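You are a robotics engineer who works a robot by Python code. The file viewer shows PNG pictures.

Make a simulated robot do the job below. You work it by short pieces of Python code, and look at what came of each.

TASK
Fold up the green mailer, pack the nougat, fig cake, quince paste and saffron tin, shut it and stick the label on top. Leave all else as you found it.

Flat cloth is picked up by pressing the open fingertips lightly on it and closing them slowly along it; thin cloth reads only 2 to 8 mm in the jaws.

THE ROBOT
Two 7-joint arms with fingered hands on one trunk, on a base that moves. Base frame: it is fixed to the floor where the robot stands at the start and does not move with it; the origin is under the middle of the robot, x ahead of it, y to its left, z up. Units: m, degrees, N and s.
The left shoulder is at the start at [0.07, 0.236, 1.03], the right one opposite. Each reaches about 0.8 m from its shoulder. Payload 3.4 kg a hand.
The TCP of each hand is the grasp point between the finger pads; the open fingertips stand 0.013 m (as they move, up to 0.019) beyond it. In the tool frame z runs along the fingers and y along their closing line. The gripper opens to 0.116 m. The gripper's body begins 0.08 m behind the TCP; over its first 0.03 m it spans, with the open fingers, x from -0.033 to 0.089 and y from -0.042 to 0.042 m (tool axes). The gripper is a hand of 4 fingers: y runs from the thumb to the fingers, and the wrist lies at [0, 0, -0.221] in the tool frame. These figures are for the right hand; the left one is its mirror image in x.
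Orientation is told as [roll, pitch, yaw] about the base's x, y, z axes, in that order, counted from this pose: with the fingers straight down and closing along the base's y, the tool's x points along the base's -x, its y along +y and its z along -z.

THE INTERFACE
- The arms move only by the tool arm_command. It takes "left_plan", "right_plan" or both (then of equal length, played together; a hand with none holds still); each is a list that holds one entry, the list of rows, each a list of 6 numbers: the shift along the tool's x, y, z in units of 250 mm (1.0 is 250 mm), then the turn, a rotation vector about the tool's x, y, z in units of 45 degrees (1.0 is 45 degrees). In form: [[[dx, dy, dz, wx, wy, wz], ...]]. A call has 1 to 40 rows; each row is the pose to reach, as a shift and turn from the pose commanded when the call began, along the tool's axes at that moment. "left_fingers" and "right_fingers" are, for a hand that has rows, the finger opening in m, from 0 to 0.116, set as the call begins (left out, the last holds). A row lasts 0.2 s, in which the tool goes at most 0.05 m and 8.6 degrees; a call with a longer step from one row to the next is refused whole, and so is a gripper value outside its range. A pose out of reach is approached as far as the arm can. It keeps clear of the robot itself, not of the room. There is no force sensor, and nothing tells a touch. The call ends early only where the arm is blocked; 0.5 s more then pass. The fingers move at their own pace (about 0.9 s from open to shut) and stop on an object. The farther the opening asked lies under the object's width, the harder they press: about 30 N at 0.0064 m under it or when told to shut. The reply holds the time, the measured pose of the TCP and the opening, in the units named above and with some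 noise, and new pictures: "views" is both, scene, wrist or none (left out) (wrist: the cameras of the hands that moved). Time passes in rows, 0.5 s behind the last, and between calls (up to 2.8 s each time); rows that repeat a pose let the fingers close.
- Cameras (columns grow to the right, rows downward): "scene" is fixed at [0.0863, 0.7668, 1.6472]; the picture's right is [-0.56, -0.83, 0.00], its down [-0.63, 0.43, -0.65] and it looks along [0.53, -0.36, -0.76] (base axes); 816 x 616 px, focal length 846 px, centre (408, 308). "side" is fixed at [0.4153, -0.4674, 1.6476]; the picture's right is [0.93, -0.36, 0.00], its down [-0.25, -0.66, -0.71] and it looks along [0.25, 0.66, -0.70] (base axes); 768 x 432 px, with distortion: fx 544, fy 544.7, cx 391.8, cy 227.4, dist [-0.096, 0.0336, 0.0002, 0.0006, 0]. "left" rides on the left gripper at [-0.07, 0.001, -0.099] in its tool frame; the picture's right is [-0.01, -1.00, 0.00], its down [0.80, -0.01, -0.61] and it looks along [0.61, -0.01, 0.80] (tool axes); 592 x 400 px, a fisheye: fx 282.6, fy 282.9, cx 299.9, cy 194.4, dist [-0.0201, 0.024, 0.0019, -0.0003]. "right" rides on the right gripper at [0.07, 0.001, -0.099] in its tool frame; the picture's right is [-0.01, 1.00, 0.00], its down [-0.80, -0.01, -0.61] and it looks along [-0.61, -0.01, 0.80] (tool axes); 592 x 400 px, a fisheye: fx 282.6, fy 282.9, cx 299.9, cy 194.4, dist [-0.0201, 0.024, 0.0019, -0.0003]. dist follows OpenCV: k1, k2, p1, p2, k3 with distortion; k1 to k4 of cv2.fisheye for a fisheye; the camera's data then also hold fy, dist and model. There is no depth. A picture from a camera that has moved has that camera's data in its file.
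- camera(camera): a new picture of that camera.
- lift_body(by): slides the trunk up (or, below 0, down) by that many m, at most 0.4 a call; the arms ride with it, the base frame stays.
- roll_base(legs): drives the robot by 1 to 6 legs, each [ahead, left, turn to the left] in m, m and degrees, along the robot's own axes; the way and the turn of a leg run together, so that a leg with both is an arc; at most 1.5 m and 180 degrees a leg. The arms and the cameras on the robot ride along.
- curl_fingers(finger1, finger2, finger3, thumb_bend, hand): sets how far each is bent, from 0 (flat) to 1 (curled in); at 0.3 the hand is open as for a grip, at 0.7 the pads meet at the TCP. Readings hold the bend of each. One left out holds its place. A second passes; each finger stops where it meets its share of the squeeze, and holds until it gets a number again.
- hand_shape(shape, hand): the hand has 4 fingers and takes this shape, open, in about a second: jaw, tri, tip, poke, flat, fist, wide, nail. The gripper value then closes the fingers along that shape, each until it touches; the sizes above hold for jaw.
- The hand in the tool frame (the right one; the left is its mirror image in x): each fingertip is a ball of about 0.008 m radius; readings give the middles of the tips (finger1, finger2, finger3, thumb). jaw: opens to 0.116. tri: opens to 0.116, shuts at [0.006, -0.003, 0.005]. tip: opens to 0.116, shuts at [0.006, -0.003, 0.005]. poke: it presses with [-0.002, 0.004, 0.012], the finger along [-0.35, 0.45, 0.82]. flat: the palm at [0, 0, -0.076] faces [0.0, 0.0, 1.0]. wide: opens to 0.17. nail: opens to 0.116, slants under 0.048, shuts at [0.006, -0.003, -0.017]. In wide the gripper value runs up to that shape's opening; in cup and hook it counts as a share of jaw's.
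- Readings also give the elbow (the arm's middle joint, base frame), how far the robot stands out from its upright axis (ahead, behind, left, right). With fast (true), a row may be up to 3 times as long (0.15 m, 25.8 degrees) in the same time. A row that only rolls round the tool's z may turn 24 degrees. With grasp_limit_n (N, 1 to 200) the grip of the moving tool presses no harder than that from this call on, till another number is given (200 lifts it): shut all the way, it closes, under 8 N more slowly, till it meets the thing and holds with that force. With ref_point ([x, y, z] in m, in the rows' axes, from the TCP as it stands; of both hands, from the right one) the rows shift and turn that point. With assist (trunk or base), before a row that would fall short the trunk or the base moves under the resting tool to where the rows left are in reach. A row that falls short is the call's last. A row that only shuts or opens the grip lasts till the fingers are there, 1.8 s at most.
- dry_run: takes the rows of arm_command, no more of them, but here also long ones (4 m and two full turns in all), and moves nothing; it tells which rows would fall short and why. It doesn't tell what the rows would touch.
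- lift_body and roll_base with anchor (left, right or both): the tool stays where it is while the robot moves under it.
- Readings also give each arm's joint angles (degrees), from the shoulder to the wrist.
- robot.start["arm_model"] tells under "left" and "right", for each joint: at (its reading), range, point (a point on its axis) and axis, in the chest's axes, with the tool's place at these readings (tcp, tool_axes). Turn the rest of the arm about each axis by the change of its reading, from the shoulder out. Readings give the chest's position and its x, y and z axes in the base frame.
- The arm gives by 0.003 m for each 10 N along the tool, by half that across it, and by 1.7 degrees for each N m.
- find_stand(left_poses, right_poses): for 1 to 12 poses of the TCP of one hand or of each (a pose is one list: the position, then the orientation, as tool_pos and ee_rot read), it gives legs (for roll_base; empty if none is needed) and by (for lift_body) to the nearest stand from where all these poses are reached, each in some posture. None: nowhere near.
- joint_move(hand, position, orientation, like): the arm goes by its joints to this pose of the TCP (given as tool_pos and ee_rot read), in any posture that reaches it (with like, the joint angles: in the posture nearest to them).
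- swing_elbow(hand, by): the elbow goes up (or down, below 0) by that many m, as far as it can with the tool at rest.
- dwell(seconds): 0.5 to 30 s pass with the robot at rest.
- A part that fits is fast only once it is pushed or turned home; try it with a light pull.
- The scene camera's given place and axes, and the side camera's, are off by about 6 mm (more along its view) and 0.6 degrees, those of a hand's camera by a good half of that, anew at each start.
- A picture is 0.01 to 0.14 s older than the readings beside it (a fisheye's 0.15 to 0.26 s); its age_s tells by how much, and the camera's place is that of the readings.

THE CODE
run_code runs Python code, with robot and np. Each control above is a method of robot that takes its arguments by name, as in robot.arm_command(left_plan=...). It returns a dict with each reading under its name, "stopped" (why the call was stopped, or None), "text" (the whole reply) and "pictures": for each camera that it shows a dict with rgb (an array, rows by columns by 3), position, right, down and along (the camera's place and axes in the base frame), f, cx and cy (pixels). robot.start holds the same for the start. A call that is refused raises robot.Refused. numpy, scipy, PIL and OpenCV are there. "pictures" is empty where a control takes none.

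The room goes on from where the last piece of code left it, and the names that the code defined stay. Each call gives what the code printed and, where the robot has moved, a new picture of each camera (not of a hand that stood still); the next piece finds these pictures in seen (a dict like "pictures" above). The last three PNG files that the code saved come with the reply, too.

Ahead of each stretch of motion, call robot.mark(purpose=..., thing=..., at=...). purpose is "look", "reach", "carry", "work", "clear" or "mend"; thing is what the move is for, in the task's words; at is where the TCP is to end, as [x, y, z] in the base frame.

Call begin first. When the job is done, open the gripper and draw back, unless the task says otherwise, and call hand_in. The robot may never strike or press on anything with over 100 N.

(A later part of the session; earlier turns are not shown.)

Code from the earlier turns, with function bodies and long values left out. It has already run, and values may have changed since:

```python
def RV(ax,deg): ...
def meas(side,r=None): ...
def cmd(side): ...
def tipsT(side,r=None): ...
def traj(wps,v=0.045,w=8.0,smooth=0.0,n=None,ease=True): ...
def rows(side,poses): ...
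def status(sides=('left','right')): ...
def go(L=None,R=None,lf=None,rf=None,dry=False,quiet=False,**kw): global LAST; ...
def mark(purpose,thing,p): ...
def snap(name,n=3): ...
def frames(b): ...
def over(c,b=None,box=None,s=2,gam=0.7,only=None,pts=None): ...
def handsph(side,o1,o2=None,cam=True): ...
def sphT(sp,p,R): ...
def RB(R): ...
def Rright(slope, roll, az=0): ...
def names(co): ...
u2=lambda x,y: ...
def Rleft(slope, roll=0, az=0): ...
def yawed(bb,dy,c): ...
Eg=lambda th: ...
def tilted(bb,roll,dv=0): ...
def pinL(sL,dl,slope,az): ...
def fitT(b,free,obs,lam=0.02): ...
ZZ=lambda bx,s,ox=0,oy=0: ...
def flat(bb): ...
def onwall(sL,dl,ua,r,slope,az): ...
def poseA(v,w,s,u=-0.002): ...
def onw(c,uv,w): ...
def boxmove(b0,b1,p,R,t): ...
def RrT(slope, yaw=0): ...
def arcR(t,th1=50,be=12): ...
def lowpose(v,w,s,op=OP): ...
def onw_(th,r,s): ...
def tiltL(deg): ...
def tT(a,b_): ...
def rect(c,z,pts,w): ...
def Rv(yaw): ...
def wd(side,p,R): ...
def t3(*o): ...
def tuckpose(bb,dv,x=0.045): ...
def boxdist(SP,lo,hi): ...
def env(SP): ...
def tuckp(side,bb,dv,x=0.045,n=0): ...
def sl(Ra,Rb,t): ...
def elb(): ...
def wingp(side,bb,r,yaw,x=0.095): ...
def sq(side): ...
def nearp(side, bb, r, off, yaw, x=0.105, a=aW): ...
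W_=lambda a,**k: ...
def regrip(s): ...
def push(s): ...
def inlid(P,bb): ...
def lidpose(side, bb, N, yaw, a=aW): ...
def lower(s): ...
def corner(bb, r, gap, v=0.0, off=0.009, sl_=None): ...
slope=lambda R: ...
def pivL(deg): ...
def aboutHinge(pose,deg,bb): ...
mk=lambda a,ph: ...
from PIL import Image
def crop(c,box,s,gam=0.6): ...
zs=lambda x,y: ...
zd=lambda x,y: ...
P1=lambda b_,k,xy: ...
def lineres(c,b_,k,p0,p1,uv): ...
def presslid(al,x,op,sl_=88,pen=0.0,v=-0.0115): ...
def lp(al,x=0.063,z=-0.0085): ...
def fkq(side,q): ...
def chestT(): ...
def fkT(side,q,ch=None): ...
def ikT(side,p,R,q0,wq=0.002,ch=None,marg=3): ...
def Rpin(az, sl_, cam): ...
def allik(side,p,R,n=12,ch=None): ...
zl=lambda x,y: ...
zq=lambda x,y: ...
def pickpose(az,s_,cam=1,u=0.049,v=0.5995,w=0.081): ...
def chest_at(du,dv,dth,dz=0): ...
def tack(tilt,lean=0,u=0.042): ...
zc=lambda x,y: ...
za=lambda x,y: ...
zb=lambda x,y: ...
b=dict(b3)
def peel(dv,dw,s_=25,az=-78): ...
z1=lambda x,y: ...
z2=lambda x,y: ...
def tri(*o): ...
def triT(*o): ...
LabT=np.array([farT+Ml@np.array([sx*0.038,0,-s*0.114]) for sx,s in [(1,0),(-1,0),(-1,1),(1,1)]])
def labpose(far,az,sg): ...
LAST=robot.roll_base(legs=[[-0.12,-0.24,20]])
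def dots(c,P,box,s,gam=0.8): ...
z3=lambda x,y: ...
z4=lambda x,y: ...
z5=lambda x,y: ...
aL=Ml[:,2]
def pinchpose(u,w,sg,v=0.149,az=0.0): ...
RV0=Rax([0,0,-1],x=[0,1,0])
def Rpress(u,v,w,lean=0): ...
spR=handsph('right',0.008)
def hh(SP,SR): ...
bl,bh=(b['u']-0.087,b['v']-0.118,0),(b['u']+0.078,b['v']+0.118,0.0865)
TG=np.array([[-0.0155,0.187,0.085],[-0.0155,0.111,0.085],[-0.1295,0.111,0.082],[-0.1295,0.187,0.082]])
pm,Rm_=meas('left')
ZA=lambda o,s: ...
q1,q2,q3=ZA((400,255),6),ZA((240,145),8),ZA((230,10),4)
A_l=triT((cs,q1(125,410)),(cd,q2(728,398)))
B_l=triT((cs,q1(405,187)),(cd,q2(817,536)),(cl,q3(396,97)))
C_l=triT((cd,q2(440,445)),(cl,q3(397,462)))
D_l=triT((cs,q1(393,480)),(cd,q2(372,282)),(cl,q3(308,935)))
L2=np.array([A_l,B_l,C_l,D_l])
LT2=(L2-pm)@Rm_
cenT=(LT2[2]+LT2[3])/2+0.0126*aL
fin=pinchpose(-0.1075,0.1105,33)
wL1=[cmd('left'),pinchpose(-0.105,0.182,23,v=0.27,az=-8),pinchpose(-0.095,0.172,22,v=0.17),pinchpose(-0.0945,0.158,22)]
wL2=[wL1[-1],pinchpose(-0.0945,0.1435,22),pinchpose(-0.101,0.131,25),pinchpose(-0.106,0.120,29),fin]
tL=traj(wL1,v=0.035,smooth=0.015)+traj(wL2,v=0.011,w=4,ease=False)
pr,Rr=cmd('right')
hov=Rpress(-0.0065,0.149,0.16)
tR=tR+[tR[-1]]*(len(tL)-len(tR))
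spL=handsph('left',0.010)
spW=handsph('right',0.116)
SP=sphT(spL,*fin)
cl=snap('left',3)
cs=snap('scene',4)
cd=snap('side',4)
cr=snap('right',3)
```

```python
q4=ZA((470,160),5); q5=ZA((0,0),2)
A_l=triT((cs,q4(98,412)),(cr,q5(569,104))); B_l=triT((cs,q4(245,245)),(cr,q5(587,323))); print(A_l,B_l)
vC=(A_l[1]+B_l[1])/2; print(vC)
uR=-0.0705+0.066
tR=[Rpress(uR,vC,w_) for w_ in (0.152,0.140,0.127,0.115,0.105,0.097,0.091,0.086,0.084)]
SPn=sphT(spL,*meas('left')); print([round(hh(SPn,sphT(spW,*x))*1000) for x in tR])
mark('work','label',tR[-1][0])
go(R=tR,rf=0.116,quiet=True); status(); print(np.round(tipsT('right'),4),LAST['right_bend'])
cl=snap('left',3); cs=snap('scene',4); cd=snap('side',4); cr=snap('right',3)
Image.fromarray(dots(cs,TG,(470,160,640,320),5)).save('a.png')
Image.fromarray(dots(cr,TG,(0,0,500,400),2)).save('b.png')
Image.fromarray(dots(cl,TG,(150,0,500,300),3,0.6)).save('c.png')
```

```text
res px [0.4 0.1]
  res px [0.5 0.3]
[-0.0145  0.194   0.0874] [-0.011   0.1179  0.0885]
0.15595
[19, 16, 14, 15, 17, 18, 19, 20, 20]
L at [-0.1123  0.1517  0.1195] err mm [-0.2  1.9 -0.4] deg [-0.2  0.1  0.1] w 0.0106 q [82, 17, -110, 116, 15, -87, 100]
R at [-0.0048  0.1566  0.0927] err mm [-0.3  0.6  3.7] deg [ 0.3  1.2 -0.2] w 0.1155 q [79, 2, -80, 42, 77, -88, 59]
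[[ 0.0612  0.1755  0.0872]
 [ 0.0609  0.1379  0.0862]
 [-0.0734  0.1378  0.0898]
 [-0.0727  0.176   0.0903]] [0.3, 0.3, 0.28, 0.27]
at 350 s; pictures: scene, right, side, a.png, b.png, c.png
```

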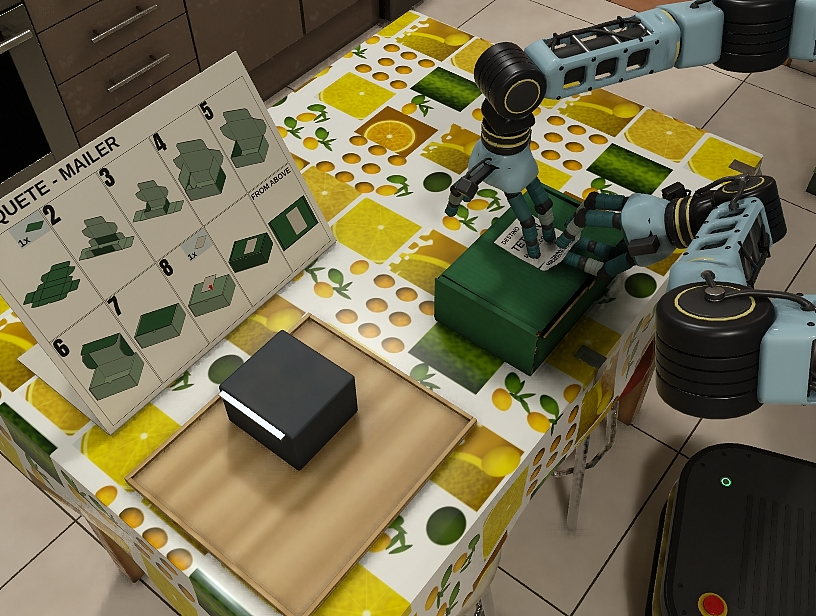

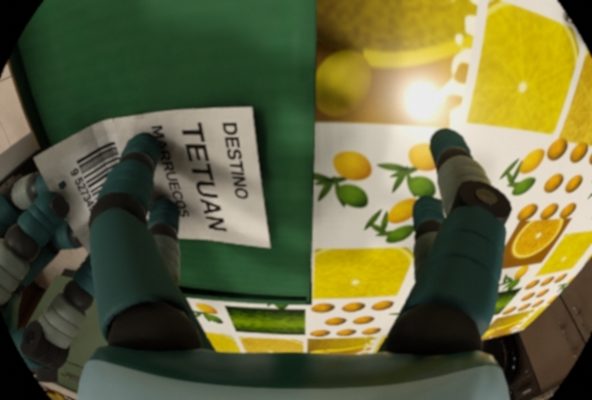

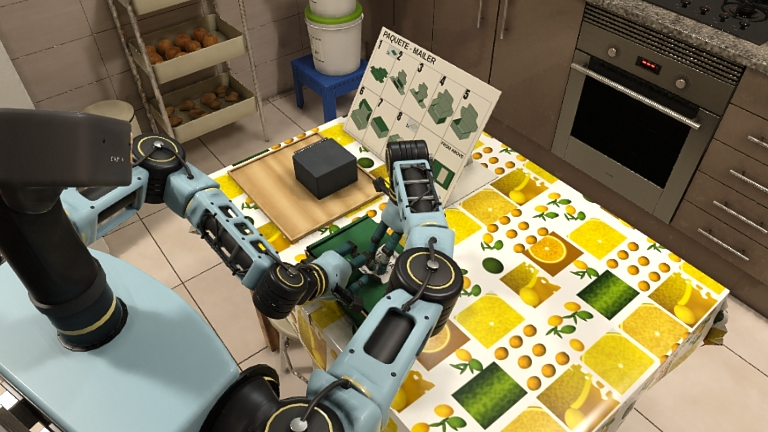

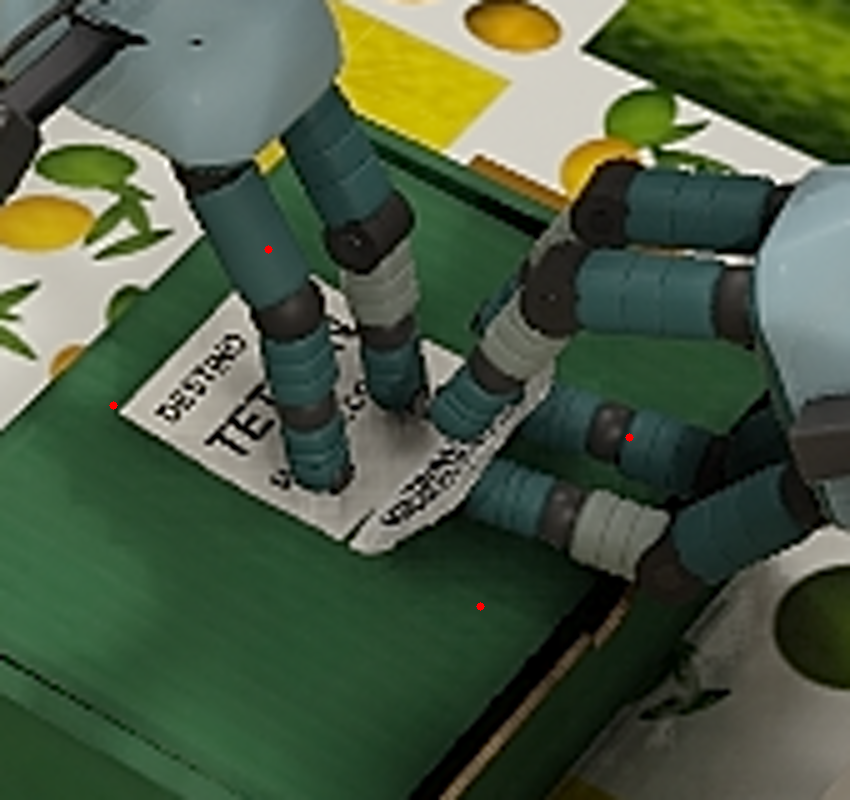

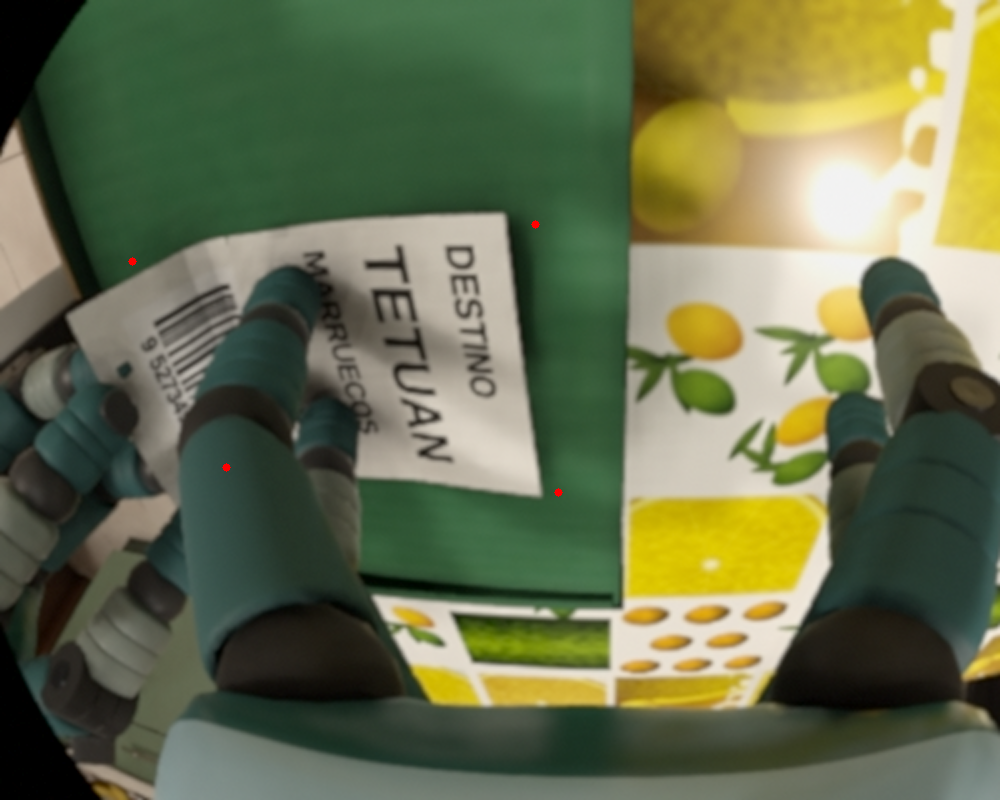

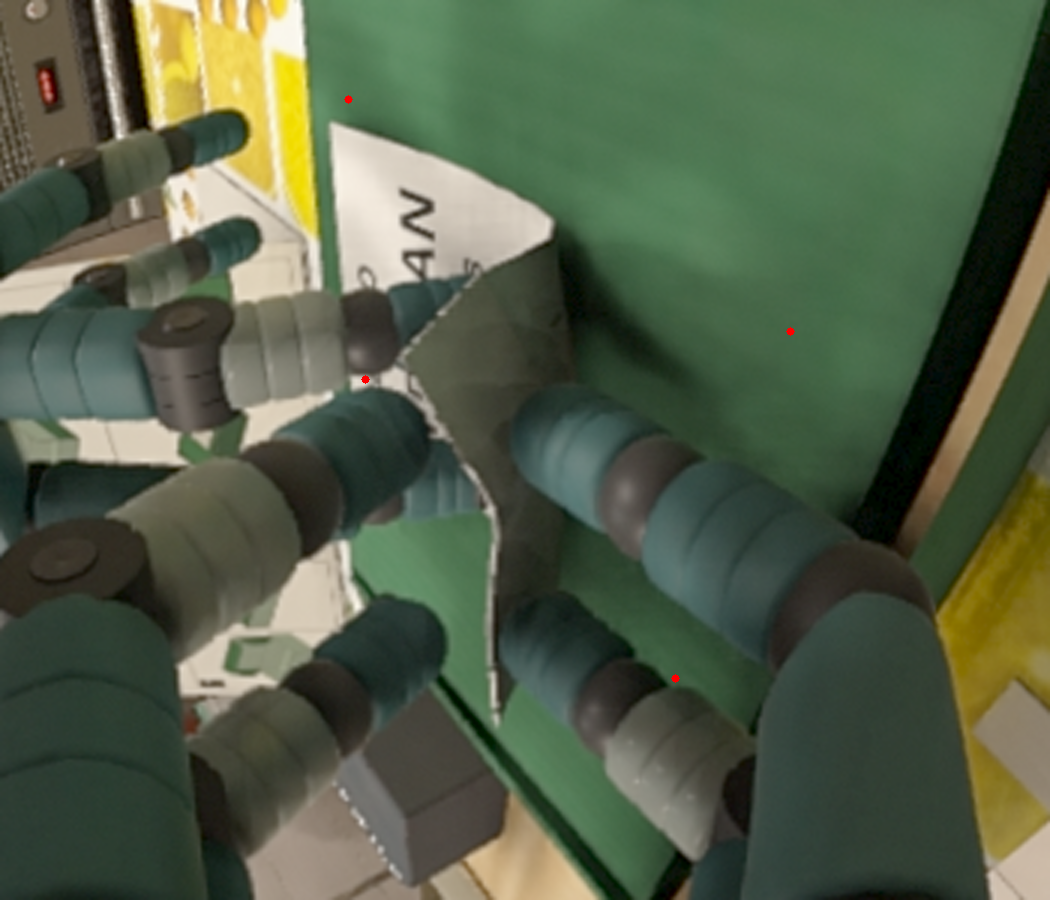

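```python
pl,Rl=cmd('left')
tL=[(pl+np.array([-d,0,0]),Rl) for d in (0.004,0.009,0.015,0.022,0.03)]
mark('clear','label',tL[-1][0])
go(L=tL,quiet=True); status(); print(np.round(tipsT('right'),4),LAST['right_bend'],LAST['left_bend'])
cl=snap('left',3); cs=snap('scene',4); cd=snap('side',4); cr=snap('right',3)
Image.fromarray(dots(cs,TG,(470,160,640,320),5)).save('a.png')
Image.fromarray(dots(cr,TG,(0,0,500,400),2)).save('b.png')
Image.fromarray(dots(cl,TG,(150,0,500,300),3,0.6)).save('c.png')
```

```text
L at [-0.1418  0.1519  0.119 ] err mm [ 0.3  2.1 -0.9] deg [ 0.1 -0.2  0.5] w 0.0151 q [80, 18, -111, 121, 13, -92, 102]
R at [-0.0063  0.156   0.0939] err mm [-1.8  0.1  4.9] deg [-0.   1.6  0.1] w 0.1154 q [79, 2, -80, 42, 77, -88, 59]
[[ 0.0596  0.1752  0.0879]
 [ 0.0596  0.137   0.0872]
 [-0.0748  0.1368  0.0916]
 [-0.0736  0.1741  0.0917]] [0.3, 0.3, 0.28, 0.29] [0.65, 0.65, 0.65, 0.64]
at 351 s; pictures: scene, left, side, a.png, b.png, c.png
```

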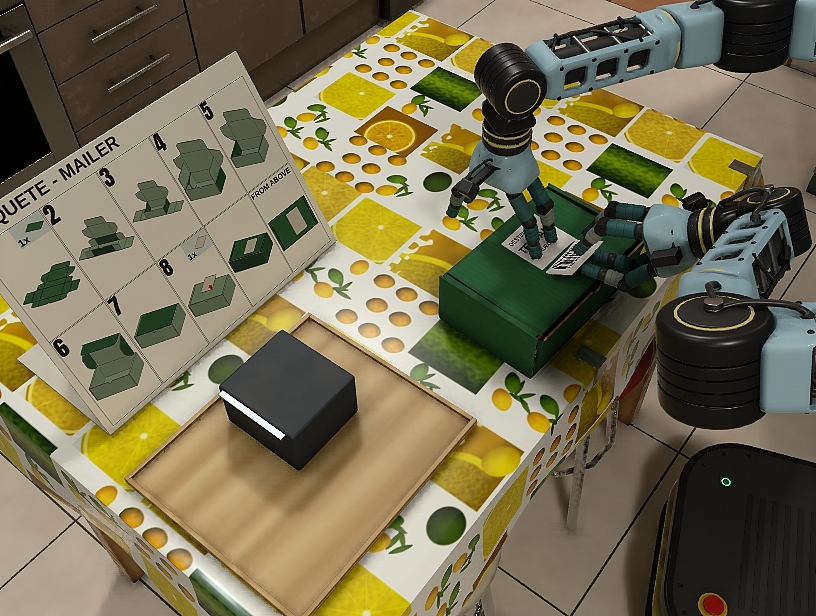

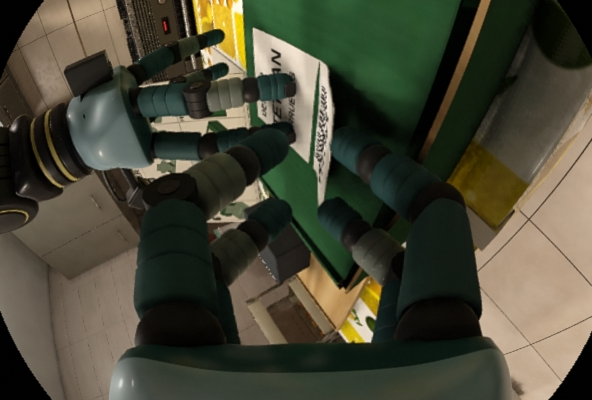

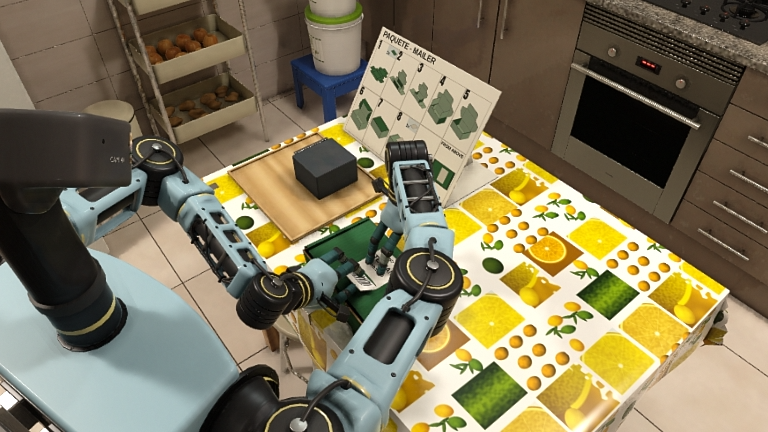

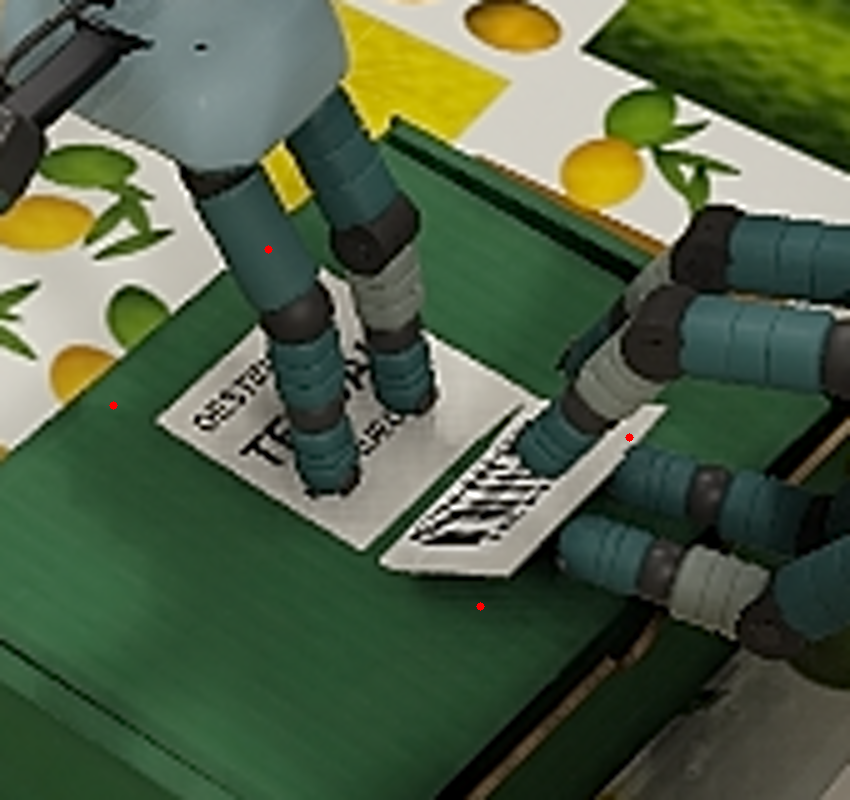

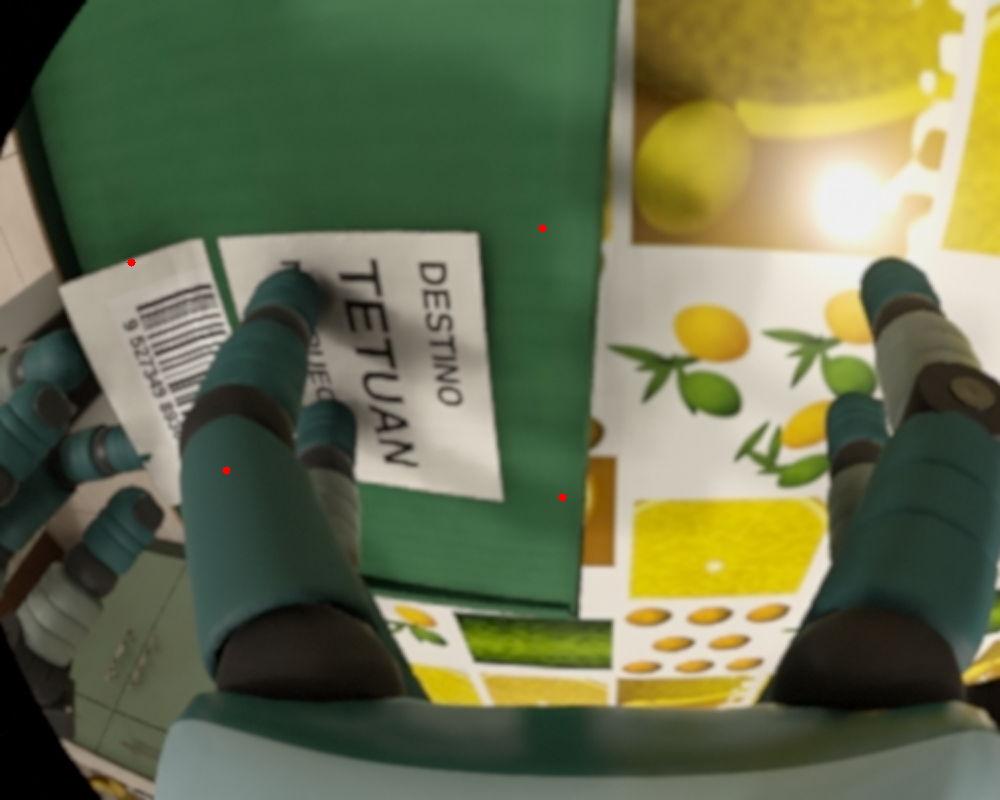

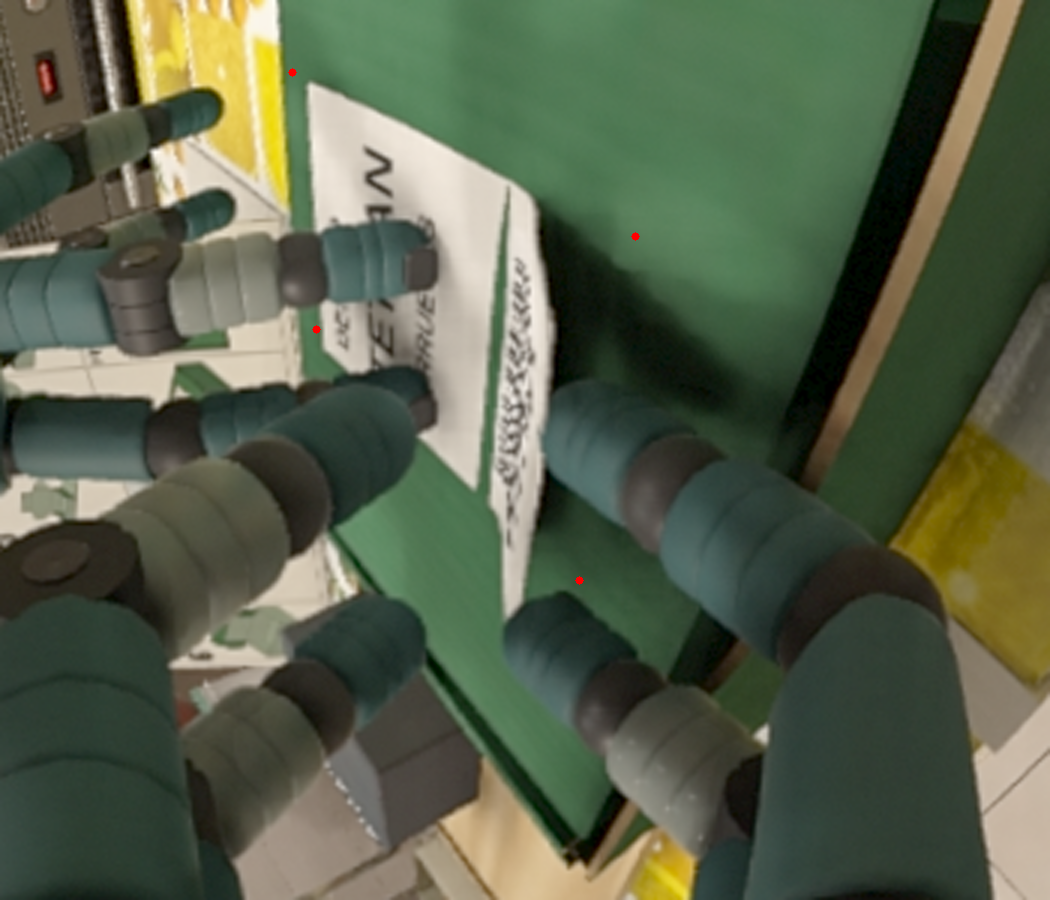

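```python
pl,Rl=cmd('left')
tL=[(pl+np.array([-d,0,-min(d,0.008)*0.35]),Rl) for d in (0.005,0.010,0.016)]
mark('clear','label',tL[-1][0])
go(L=tL,quiet=True); status(); print(np.round(tipsT('right'),4),np.round(tipsT('left'),4))
cl=snap('left',3); cs=snap('scene',4); cd=snap('side',4); cr=snap('right',3)
Image.fromarray(dots(cs,TG,(470,160,640,320),5)).save('a.png')
Image.fromarray(dots(cr,TG,(0,0,500,400),2)).save('b.png')
Image.fromarray(dots(cl,TG,(150,0,500,300),3,0.6)).save('c.png')
```

```text
L at [-0.1595  0.1509  0.1165] err mm [-1.3  1.1 -0.6] deg [-0.  -0.1  0. ] w 0.0158 q [80, 19, -113, 124, 12, -94, 104]
R at [-0.007   0.1562  0.0944] err mm [-2.5  0.3  5.4] deg [ 0.   1.6 -0. ] w 0.1155 q [79, 2, -80, 41, 77, -88, 58]
[[ 0.059   0.1753  0.0884]
 [ 0.0589  0.1371  0.0877]
 [-0.0728  0.1367  0.0904]
 [-0.072   0.1751  0.0909]] [[-0.1437  0.1329  0.1248]
 [-0.1508  0.1705  0.1292]
 [-0.1673  0.1706  0.1028]
 [-0.1623  0.1338  0.0988]]
at 353 s; pictures: scene, left, side, a.png, b.png, c.png
```

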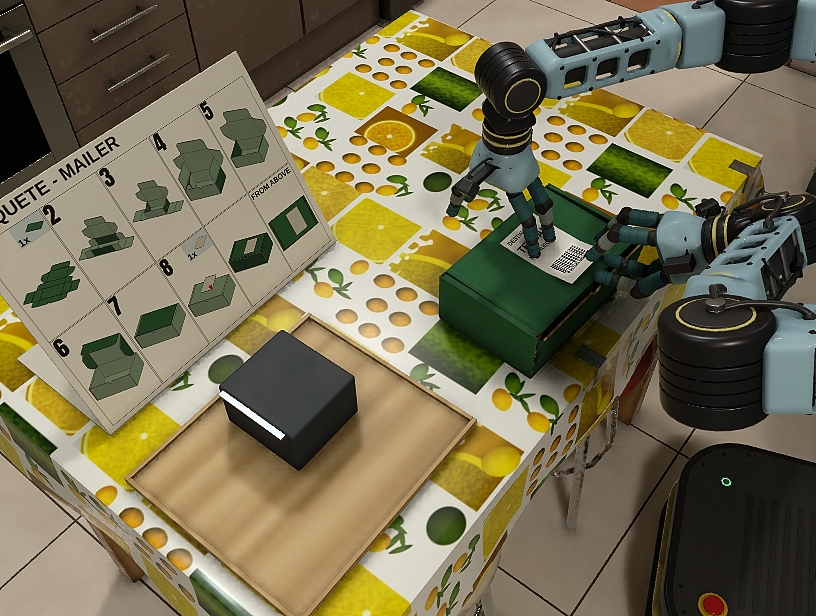

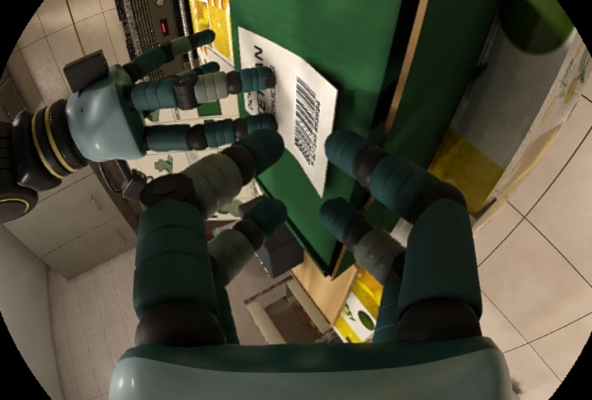

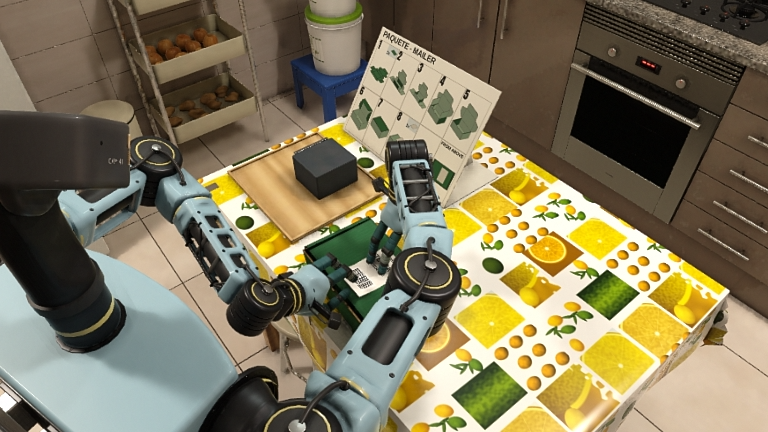

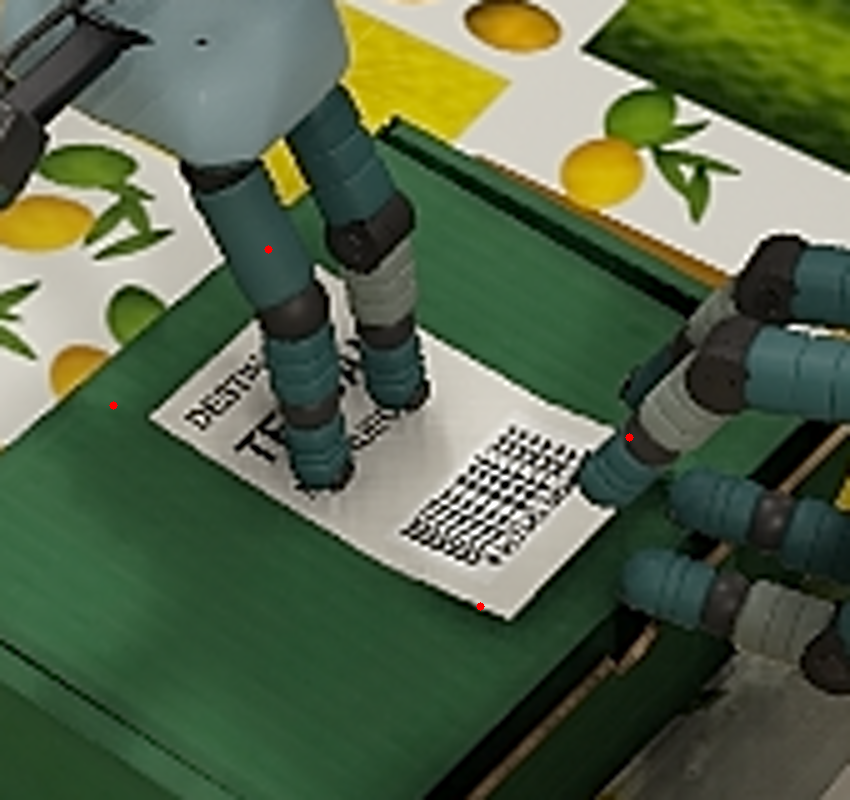

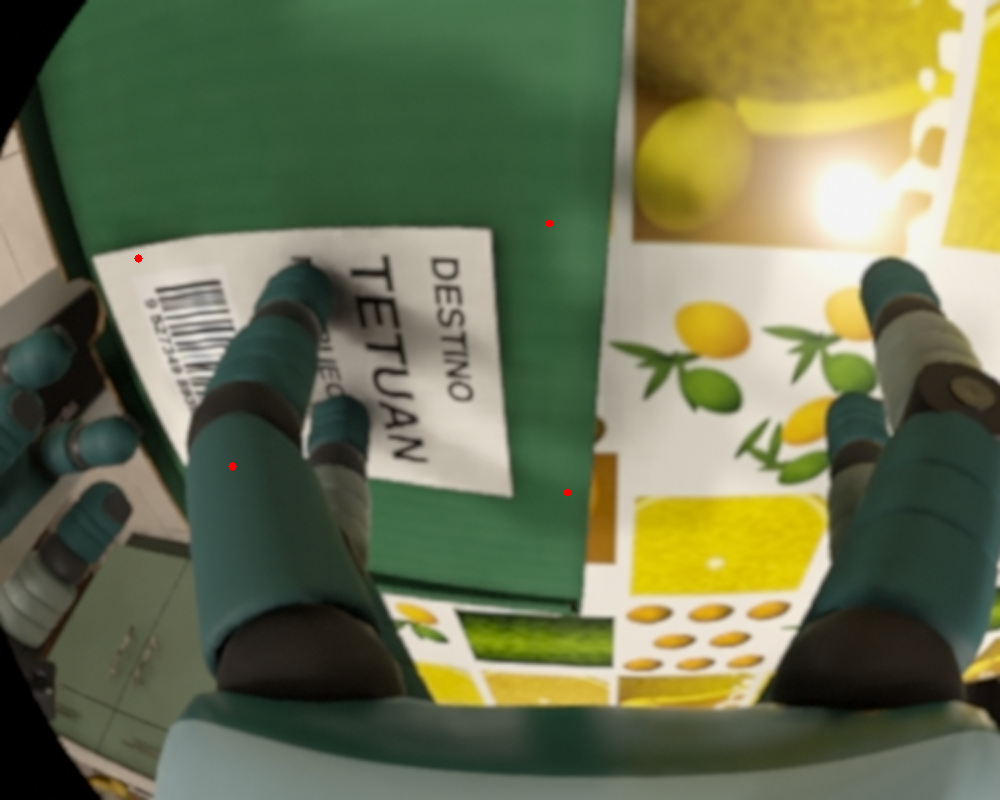

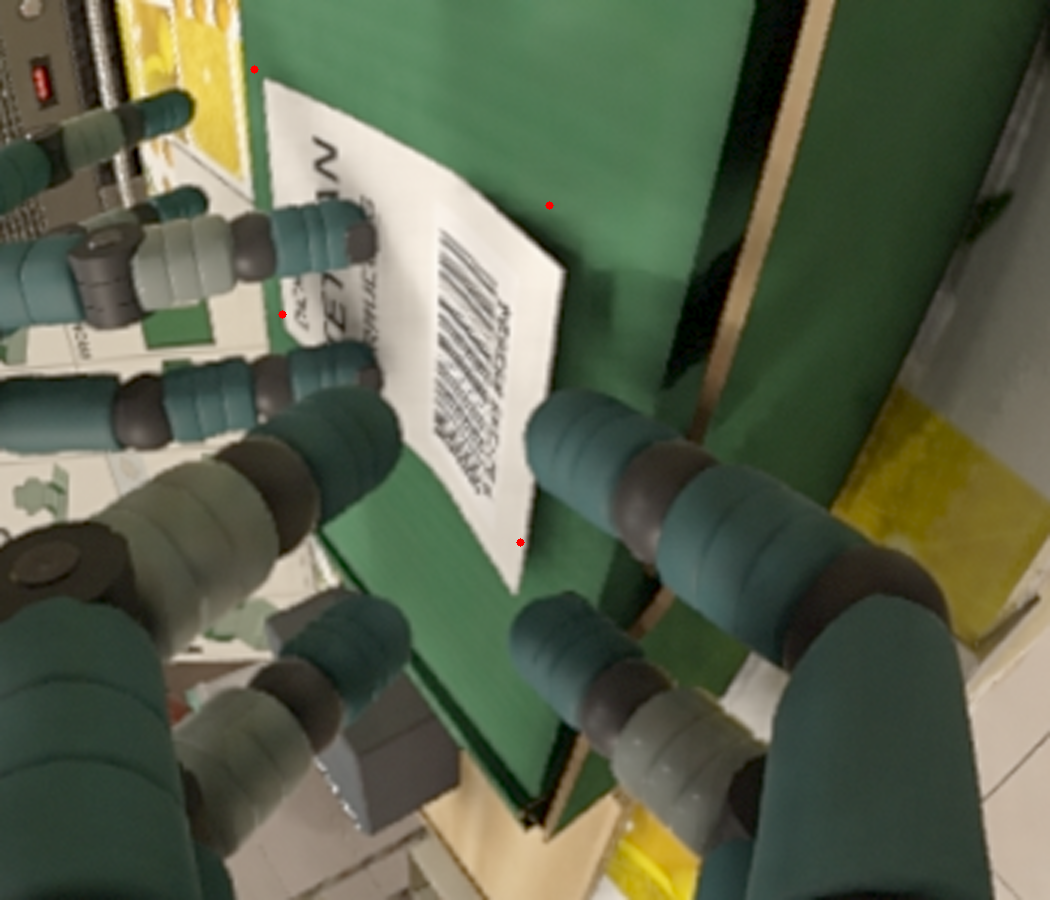

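```python
q6=ZA((150,0),3)
A_l=triT((cs,q4(149,417)),(cr,q5(491,228))); B_l=triT((cr,q5(513,497)),(cl,q6(264,79))); C_l=triT((cs,q4(640,440)),(cl,q6(566,269))); D_l=triT((cs,q4(511,620)),(cr,q5(92,257)),(cl,q6(517,596)))
print(A_l,B_l,C_l,D_l)
Image.fromarray(crop(cs,(420,160,650,390),4)).save('a.png')
Image.fromarray(crop(cd,(290,200,430,340),6)).save('b.png')
```

```text
res px [0.2 0. ]
  res px [0.6 0.7]
  res px [3.2 1. ]
  res px [0.8 1.1 1.5]
[-0.0267  0.1872  0.0875] [-0.0302  0.1108  0.0878] [-0.138   0.1176  0.0854] [-0.1393  0.1919  0.0892]
at 353 s; pictures: a.png, b.png
```

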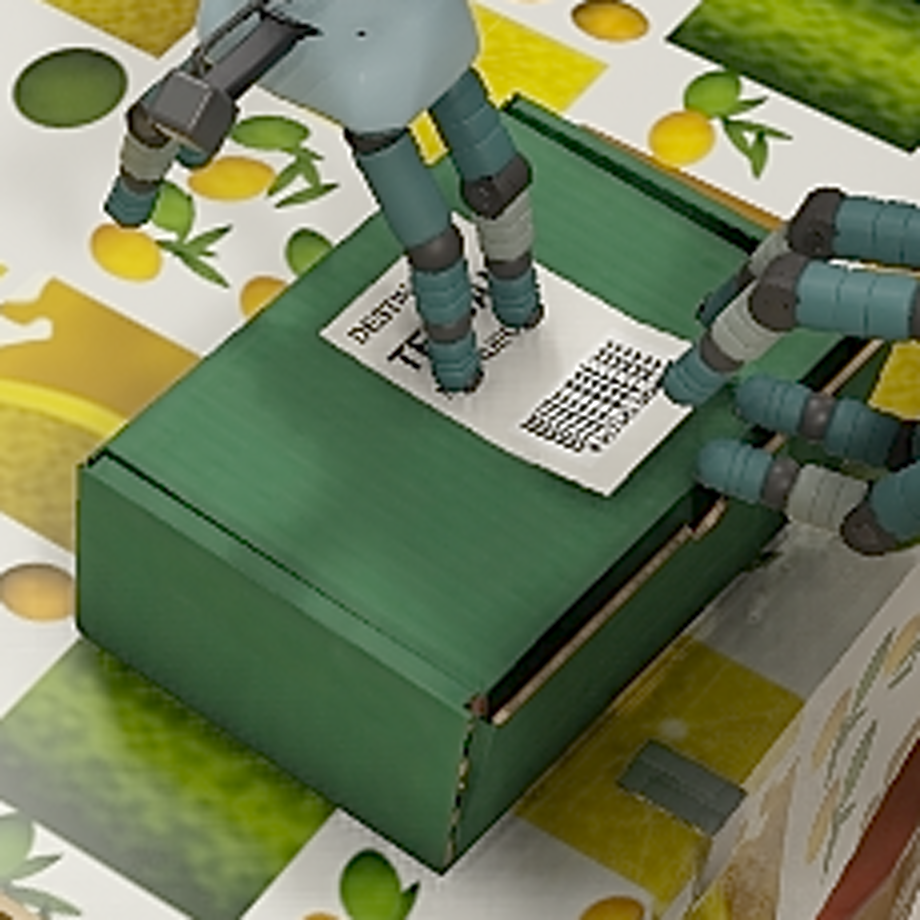

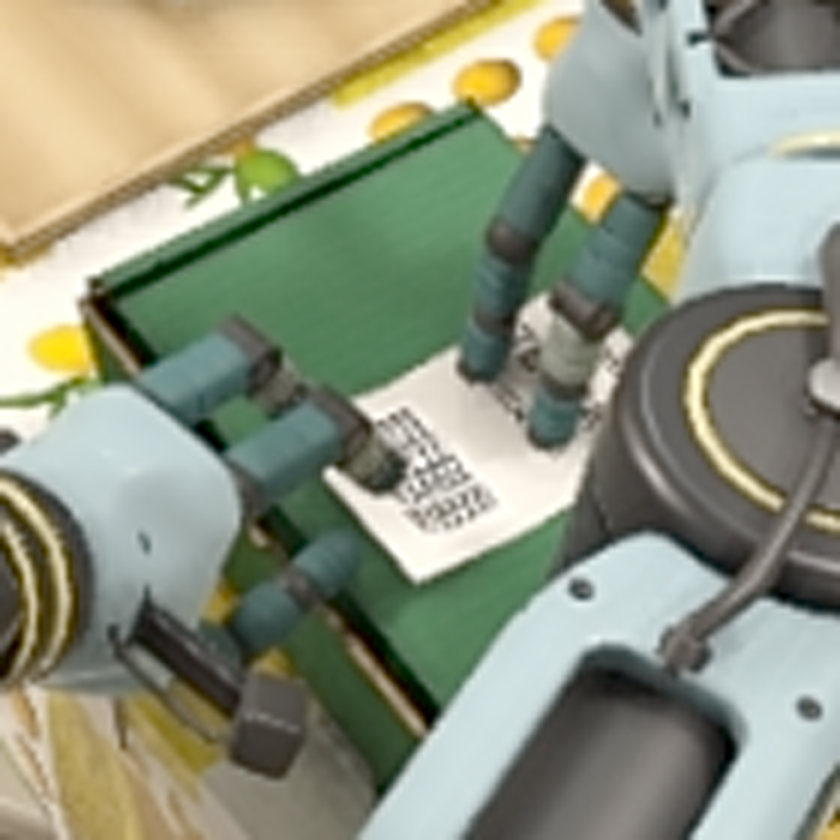

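```python
q7=ZA((420,160),4); q8=ZA((290,200),6)
C_l=triT((cd,q8(418,584)),(cl,q6(566,269)))
obs=[(cs,'lid',(0,-0.107),q7(505,112)),(cs,'lid',(0,0.107),q7(103,452)),(cd,'lid',(0.1505,0.107),q8(113,303)),(cd,'lid',(0,0.107),q8(478,116)),(cs,'front',(-0.084,0.1172),q7(498,722)),(cd,'front',(-0.084,0.1172),q8(82,303)),(cs,'front',(0,0.1172),q7(444,875)),(cr,'lid',(0,-0.107),q5(577,604))]
b4=fitT(b,['u','v','yaw','lid','front'],obs); print('alpha',b4['lid']+b4['back']-90)
F=frames(b4); L3=np.array([A_l,B_l,C_l,D_l]); loc=(L3-F['lid'][:3,3])@F['lid'][:3,:3]; print(np.round(loc,4)); 
ax=(loc[2]+loc[3]-loc[0]-loc[1]); print('skew',np.degrees(np.arctan2(ax[1],ax[0])),'centre',np.round(loc.mean(0),4))
Image.fromarray(over(cs,b4,(420,160,650,390),4)).save('a.png')
for t_ in tipsT('right'): print(np.round((t_-F['lid'][:3,3])@F['lid'][:3,:3],4))
```

```text
res px [0.1 0. ]
{'u': -0.0811, 'v': 0.1657, 'yaw': -3.5, 'lid': 87.0, 'front': 83.6} res [-0.8 -0.1  3.  -0.8 -0.5  0.1  0.5  0.9 -0.2 -0.  -1.1 -1.  -0.  -2.2 -0.1 -2.4]
alpha 89.8399089359487
[[ 0.0194  0.0248 -0.0025]
 [ 0.0182 -0.0516 -0.0029]
 [ 0.1331 -0.0564 -0.0059]
 [ 0.1321  0.0226 -0.0039]]
skew -1.7666254621603854 centre [ 0.0757 -0.0152 -0.0038]
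[-0.0669  0.0182 -0.0036]
[-0.0691 -0.0199 -0.003 ]
[ 0.0623 -0.0284 -0.0054]
[ 0.0639  0.01   -0.0058]
at 353 s; pictures: a.png
```

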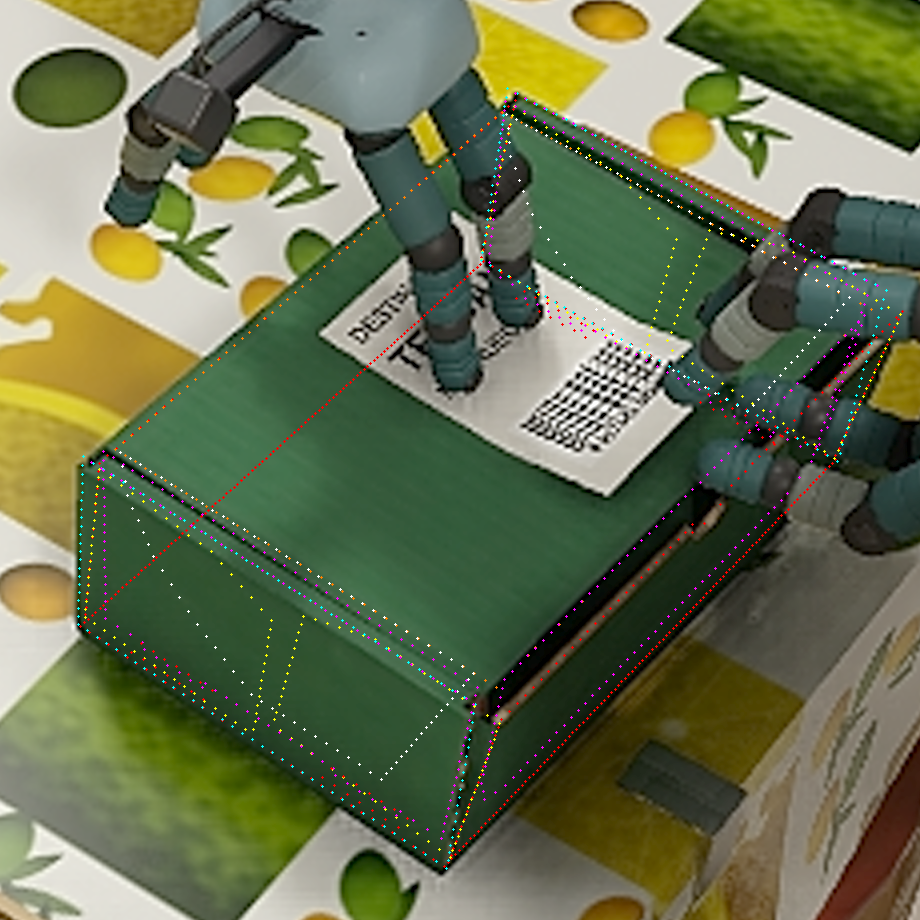

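```python
b=dict(b4,lid=89.7); BX=dict(b); b0=dict(b)
L3=np.array([A_l,B_l,C_l,D_l]); Lc0=L3.mean(0); print(np.round(L3,4),np.round(Lc0,4))
yl=np.radians(-2.0); es=-np.array([np.cos(yl),np.sin(yl),0]); et=np.array([-np.sin(yl),np.cos(yl),0])
def labpt(st,t_): 
    p=Lc0+(st-0.057)*es+t_*et; p[2]=0.0916-(st-0.045)*np.sin(np.radians(2.5)); return p
RD=RV([0,0,1],-2.0)@RV0
def dab2(st,t_,dz,op=0.116):
    p=labpt(st,t_)-(op/2+0.008)*es; p[2]=labpt(st,t_)[2]+dz
    return p-0.005*RD[:,2],RD
pr,Rr=cmd('right'); print(np.round(pr,4),np.round(dab2(0.045,0.005,-0.0075)[0],4))
tR=[(pr+np.array([0,0,0.016]),Rr)]
for st,t_ in [(0.0665,-0.011),(0.0855,0.011)]:
    tR+=[dab2(st,t_,0.010),dab2(st,t_,0.002),dab2(st,t_,-0.007),dab2(st,t_,-0.007),dab2(st,t_,-0.007),dab2(st,t_,0.009)]
tR+=[dab2(0.0855,0.011,0.02)]
pl,Rl=cmd('left')
tL=traj([(pl,Rl),(pl+np.array([-0.012,0.005,0.03]),Rl),pinchpose(-0.165,0.165,30,v=0.25,az=-6)],v=0.025,smooth=0.015); print(len(tL),len(tR))
tL=tL+[tL[-1]]*(len(tR)-len(tL))
bl,bh=(b['u']-0.09,b['v']-0.12,0),(b['u']+0.08,b['v']+0.12,0.0865)
spO=handsph('left',0.016)
print([(round(boxdist(sphT(spO,*a),bl,bh)*1000),round(hh(sphT(spO,*a),sphT(spW,*c))*1000)) for a,c in zip(tL,tR)])
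r=robot.dry_run(left_plan=[rows('left',tL)],right_plan=[rows('right',tR)]); print(r['text'][:200])
if r['text'].startswith('every'):
    mark('work','label',dab2(0.0855,0.011,-0.007)[0])
    go(L=tL,R=tR,quiet=True); status()
    cl=snap('left',3); cs=snap('scene',4); cd=snap('side',4); cr=snap('right',3)
    Image.fromarray(crop(cs,(470,160,640,320),5)).save('a.png')
    Image.fromarray(crop(cr,(0,0,500,400),2)).save('b.png')
    Image.fromarray(crop(cl,(150,0,500,300),3,0.6)).save('c.png')
```

```text
[[-0.0267  0.1872  0.0875]
 [-0.0302  0.1108  0.0878]
 [-0.1451  0.1131  0.0912]
 [-0.1393  0.1919  0.0892]] [-0.0853  0.1508  0.0889]
[-0.0045  0.156   0.089 ] [-0.0072  0.153   0.0891]
7 14
[(13, 64), (31, 51), (41, 56), (46, 66), (52, 77), (57, 91), (60, 92), (60, 65), (60, 69), (60, 73), (60, 73), (60, 73), (60, 66), (60, 61)]
every row is in reach
left fingertips at the last pose, as now bent (base frame): [[0.532, 0.242, 0.934], [0.518, 0.277, 0.937], [0.502, 0.274, 0.91], [0.515, 0.24, 0.906]]
right fingertips at the las
L at [-0.1698  0.2538  0.1751] err mm [0.2 2.4 1. ] deg [ 0.1 -0.2  0.1] w 0.0158 q [94, 50, -117, 141, 8, -75, 94]
R at [-0.0469  0.1622  0.1147] err mm [ 0.5  1.8 -0.1] deg [ 0.2 -0.   0.2] w 0.1149 q [80, 9, -82, 62, 78, -91, 74]
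at 357 s; pictures: scene, right, left, side, a.png, b.png, c.png
```

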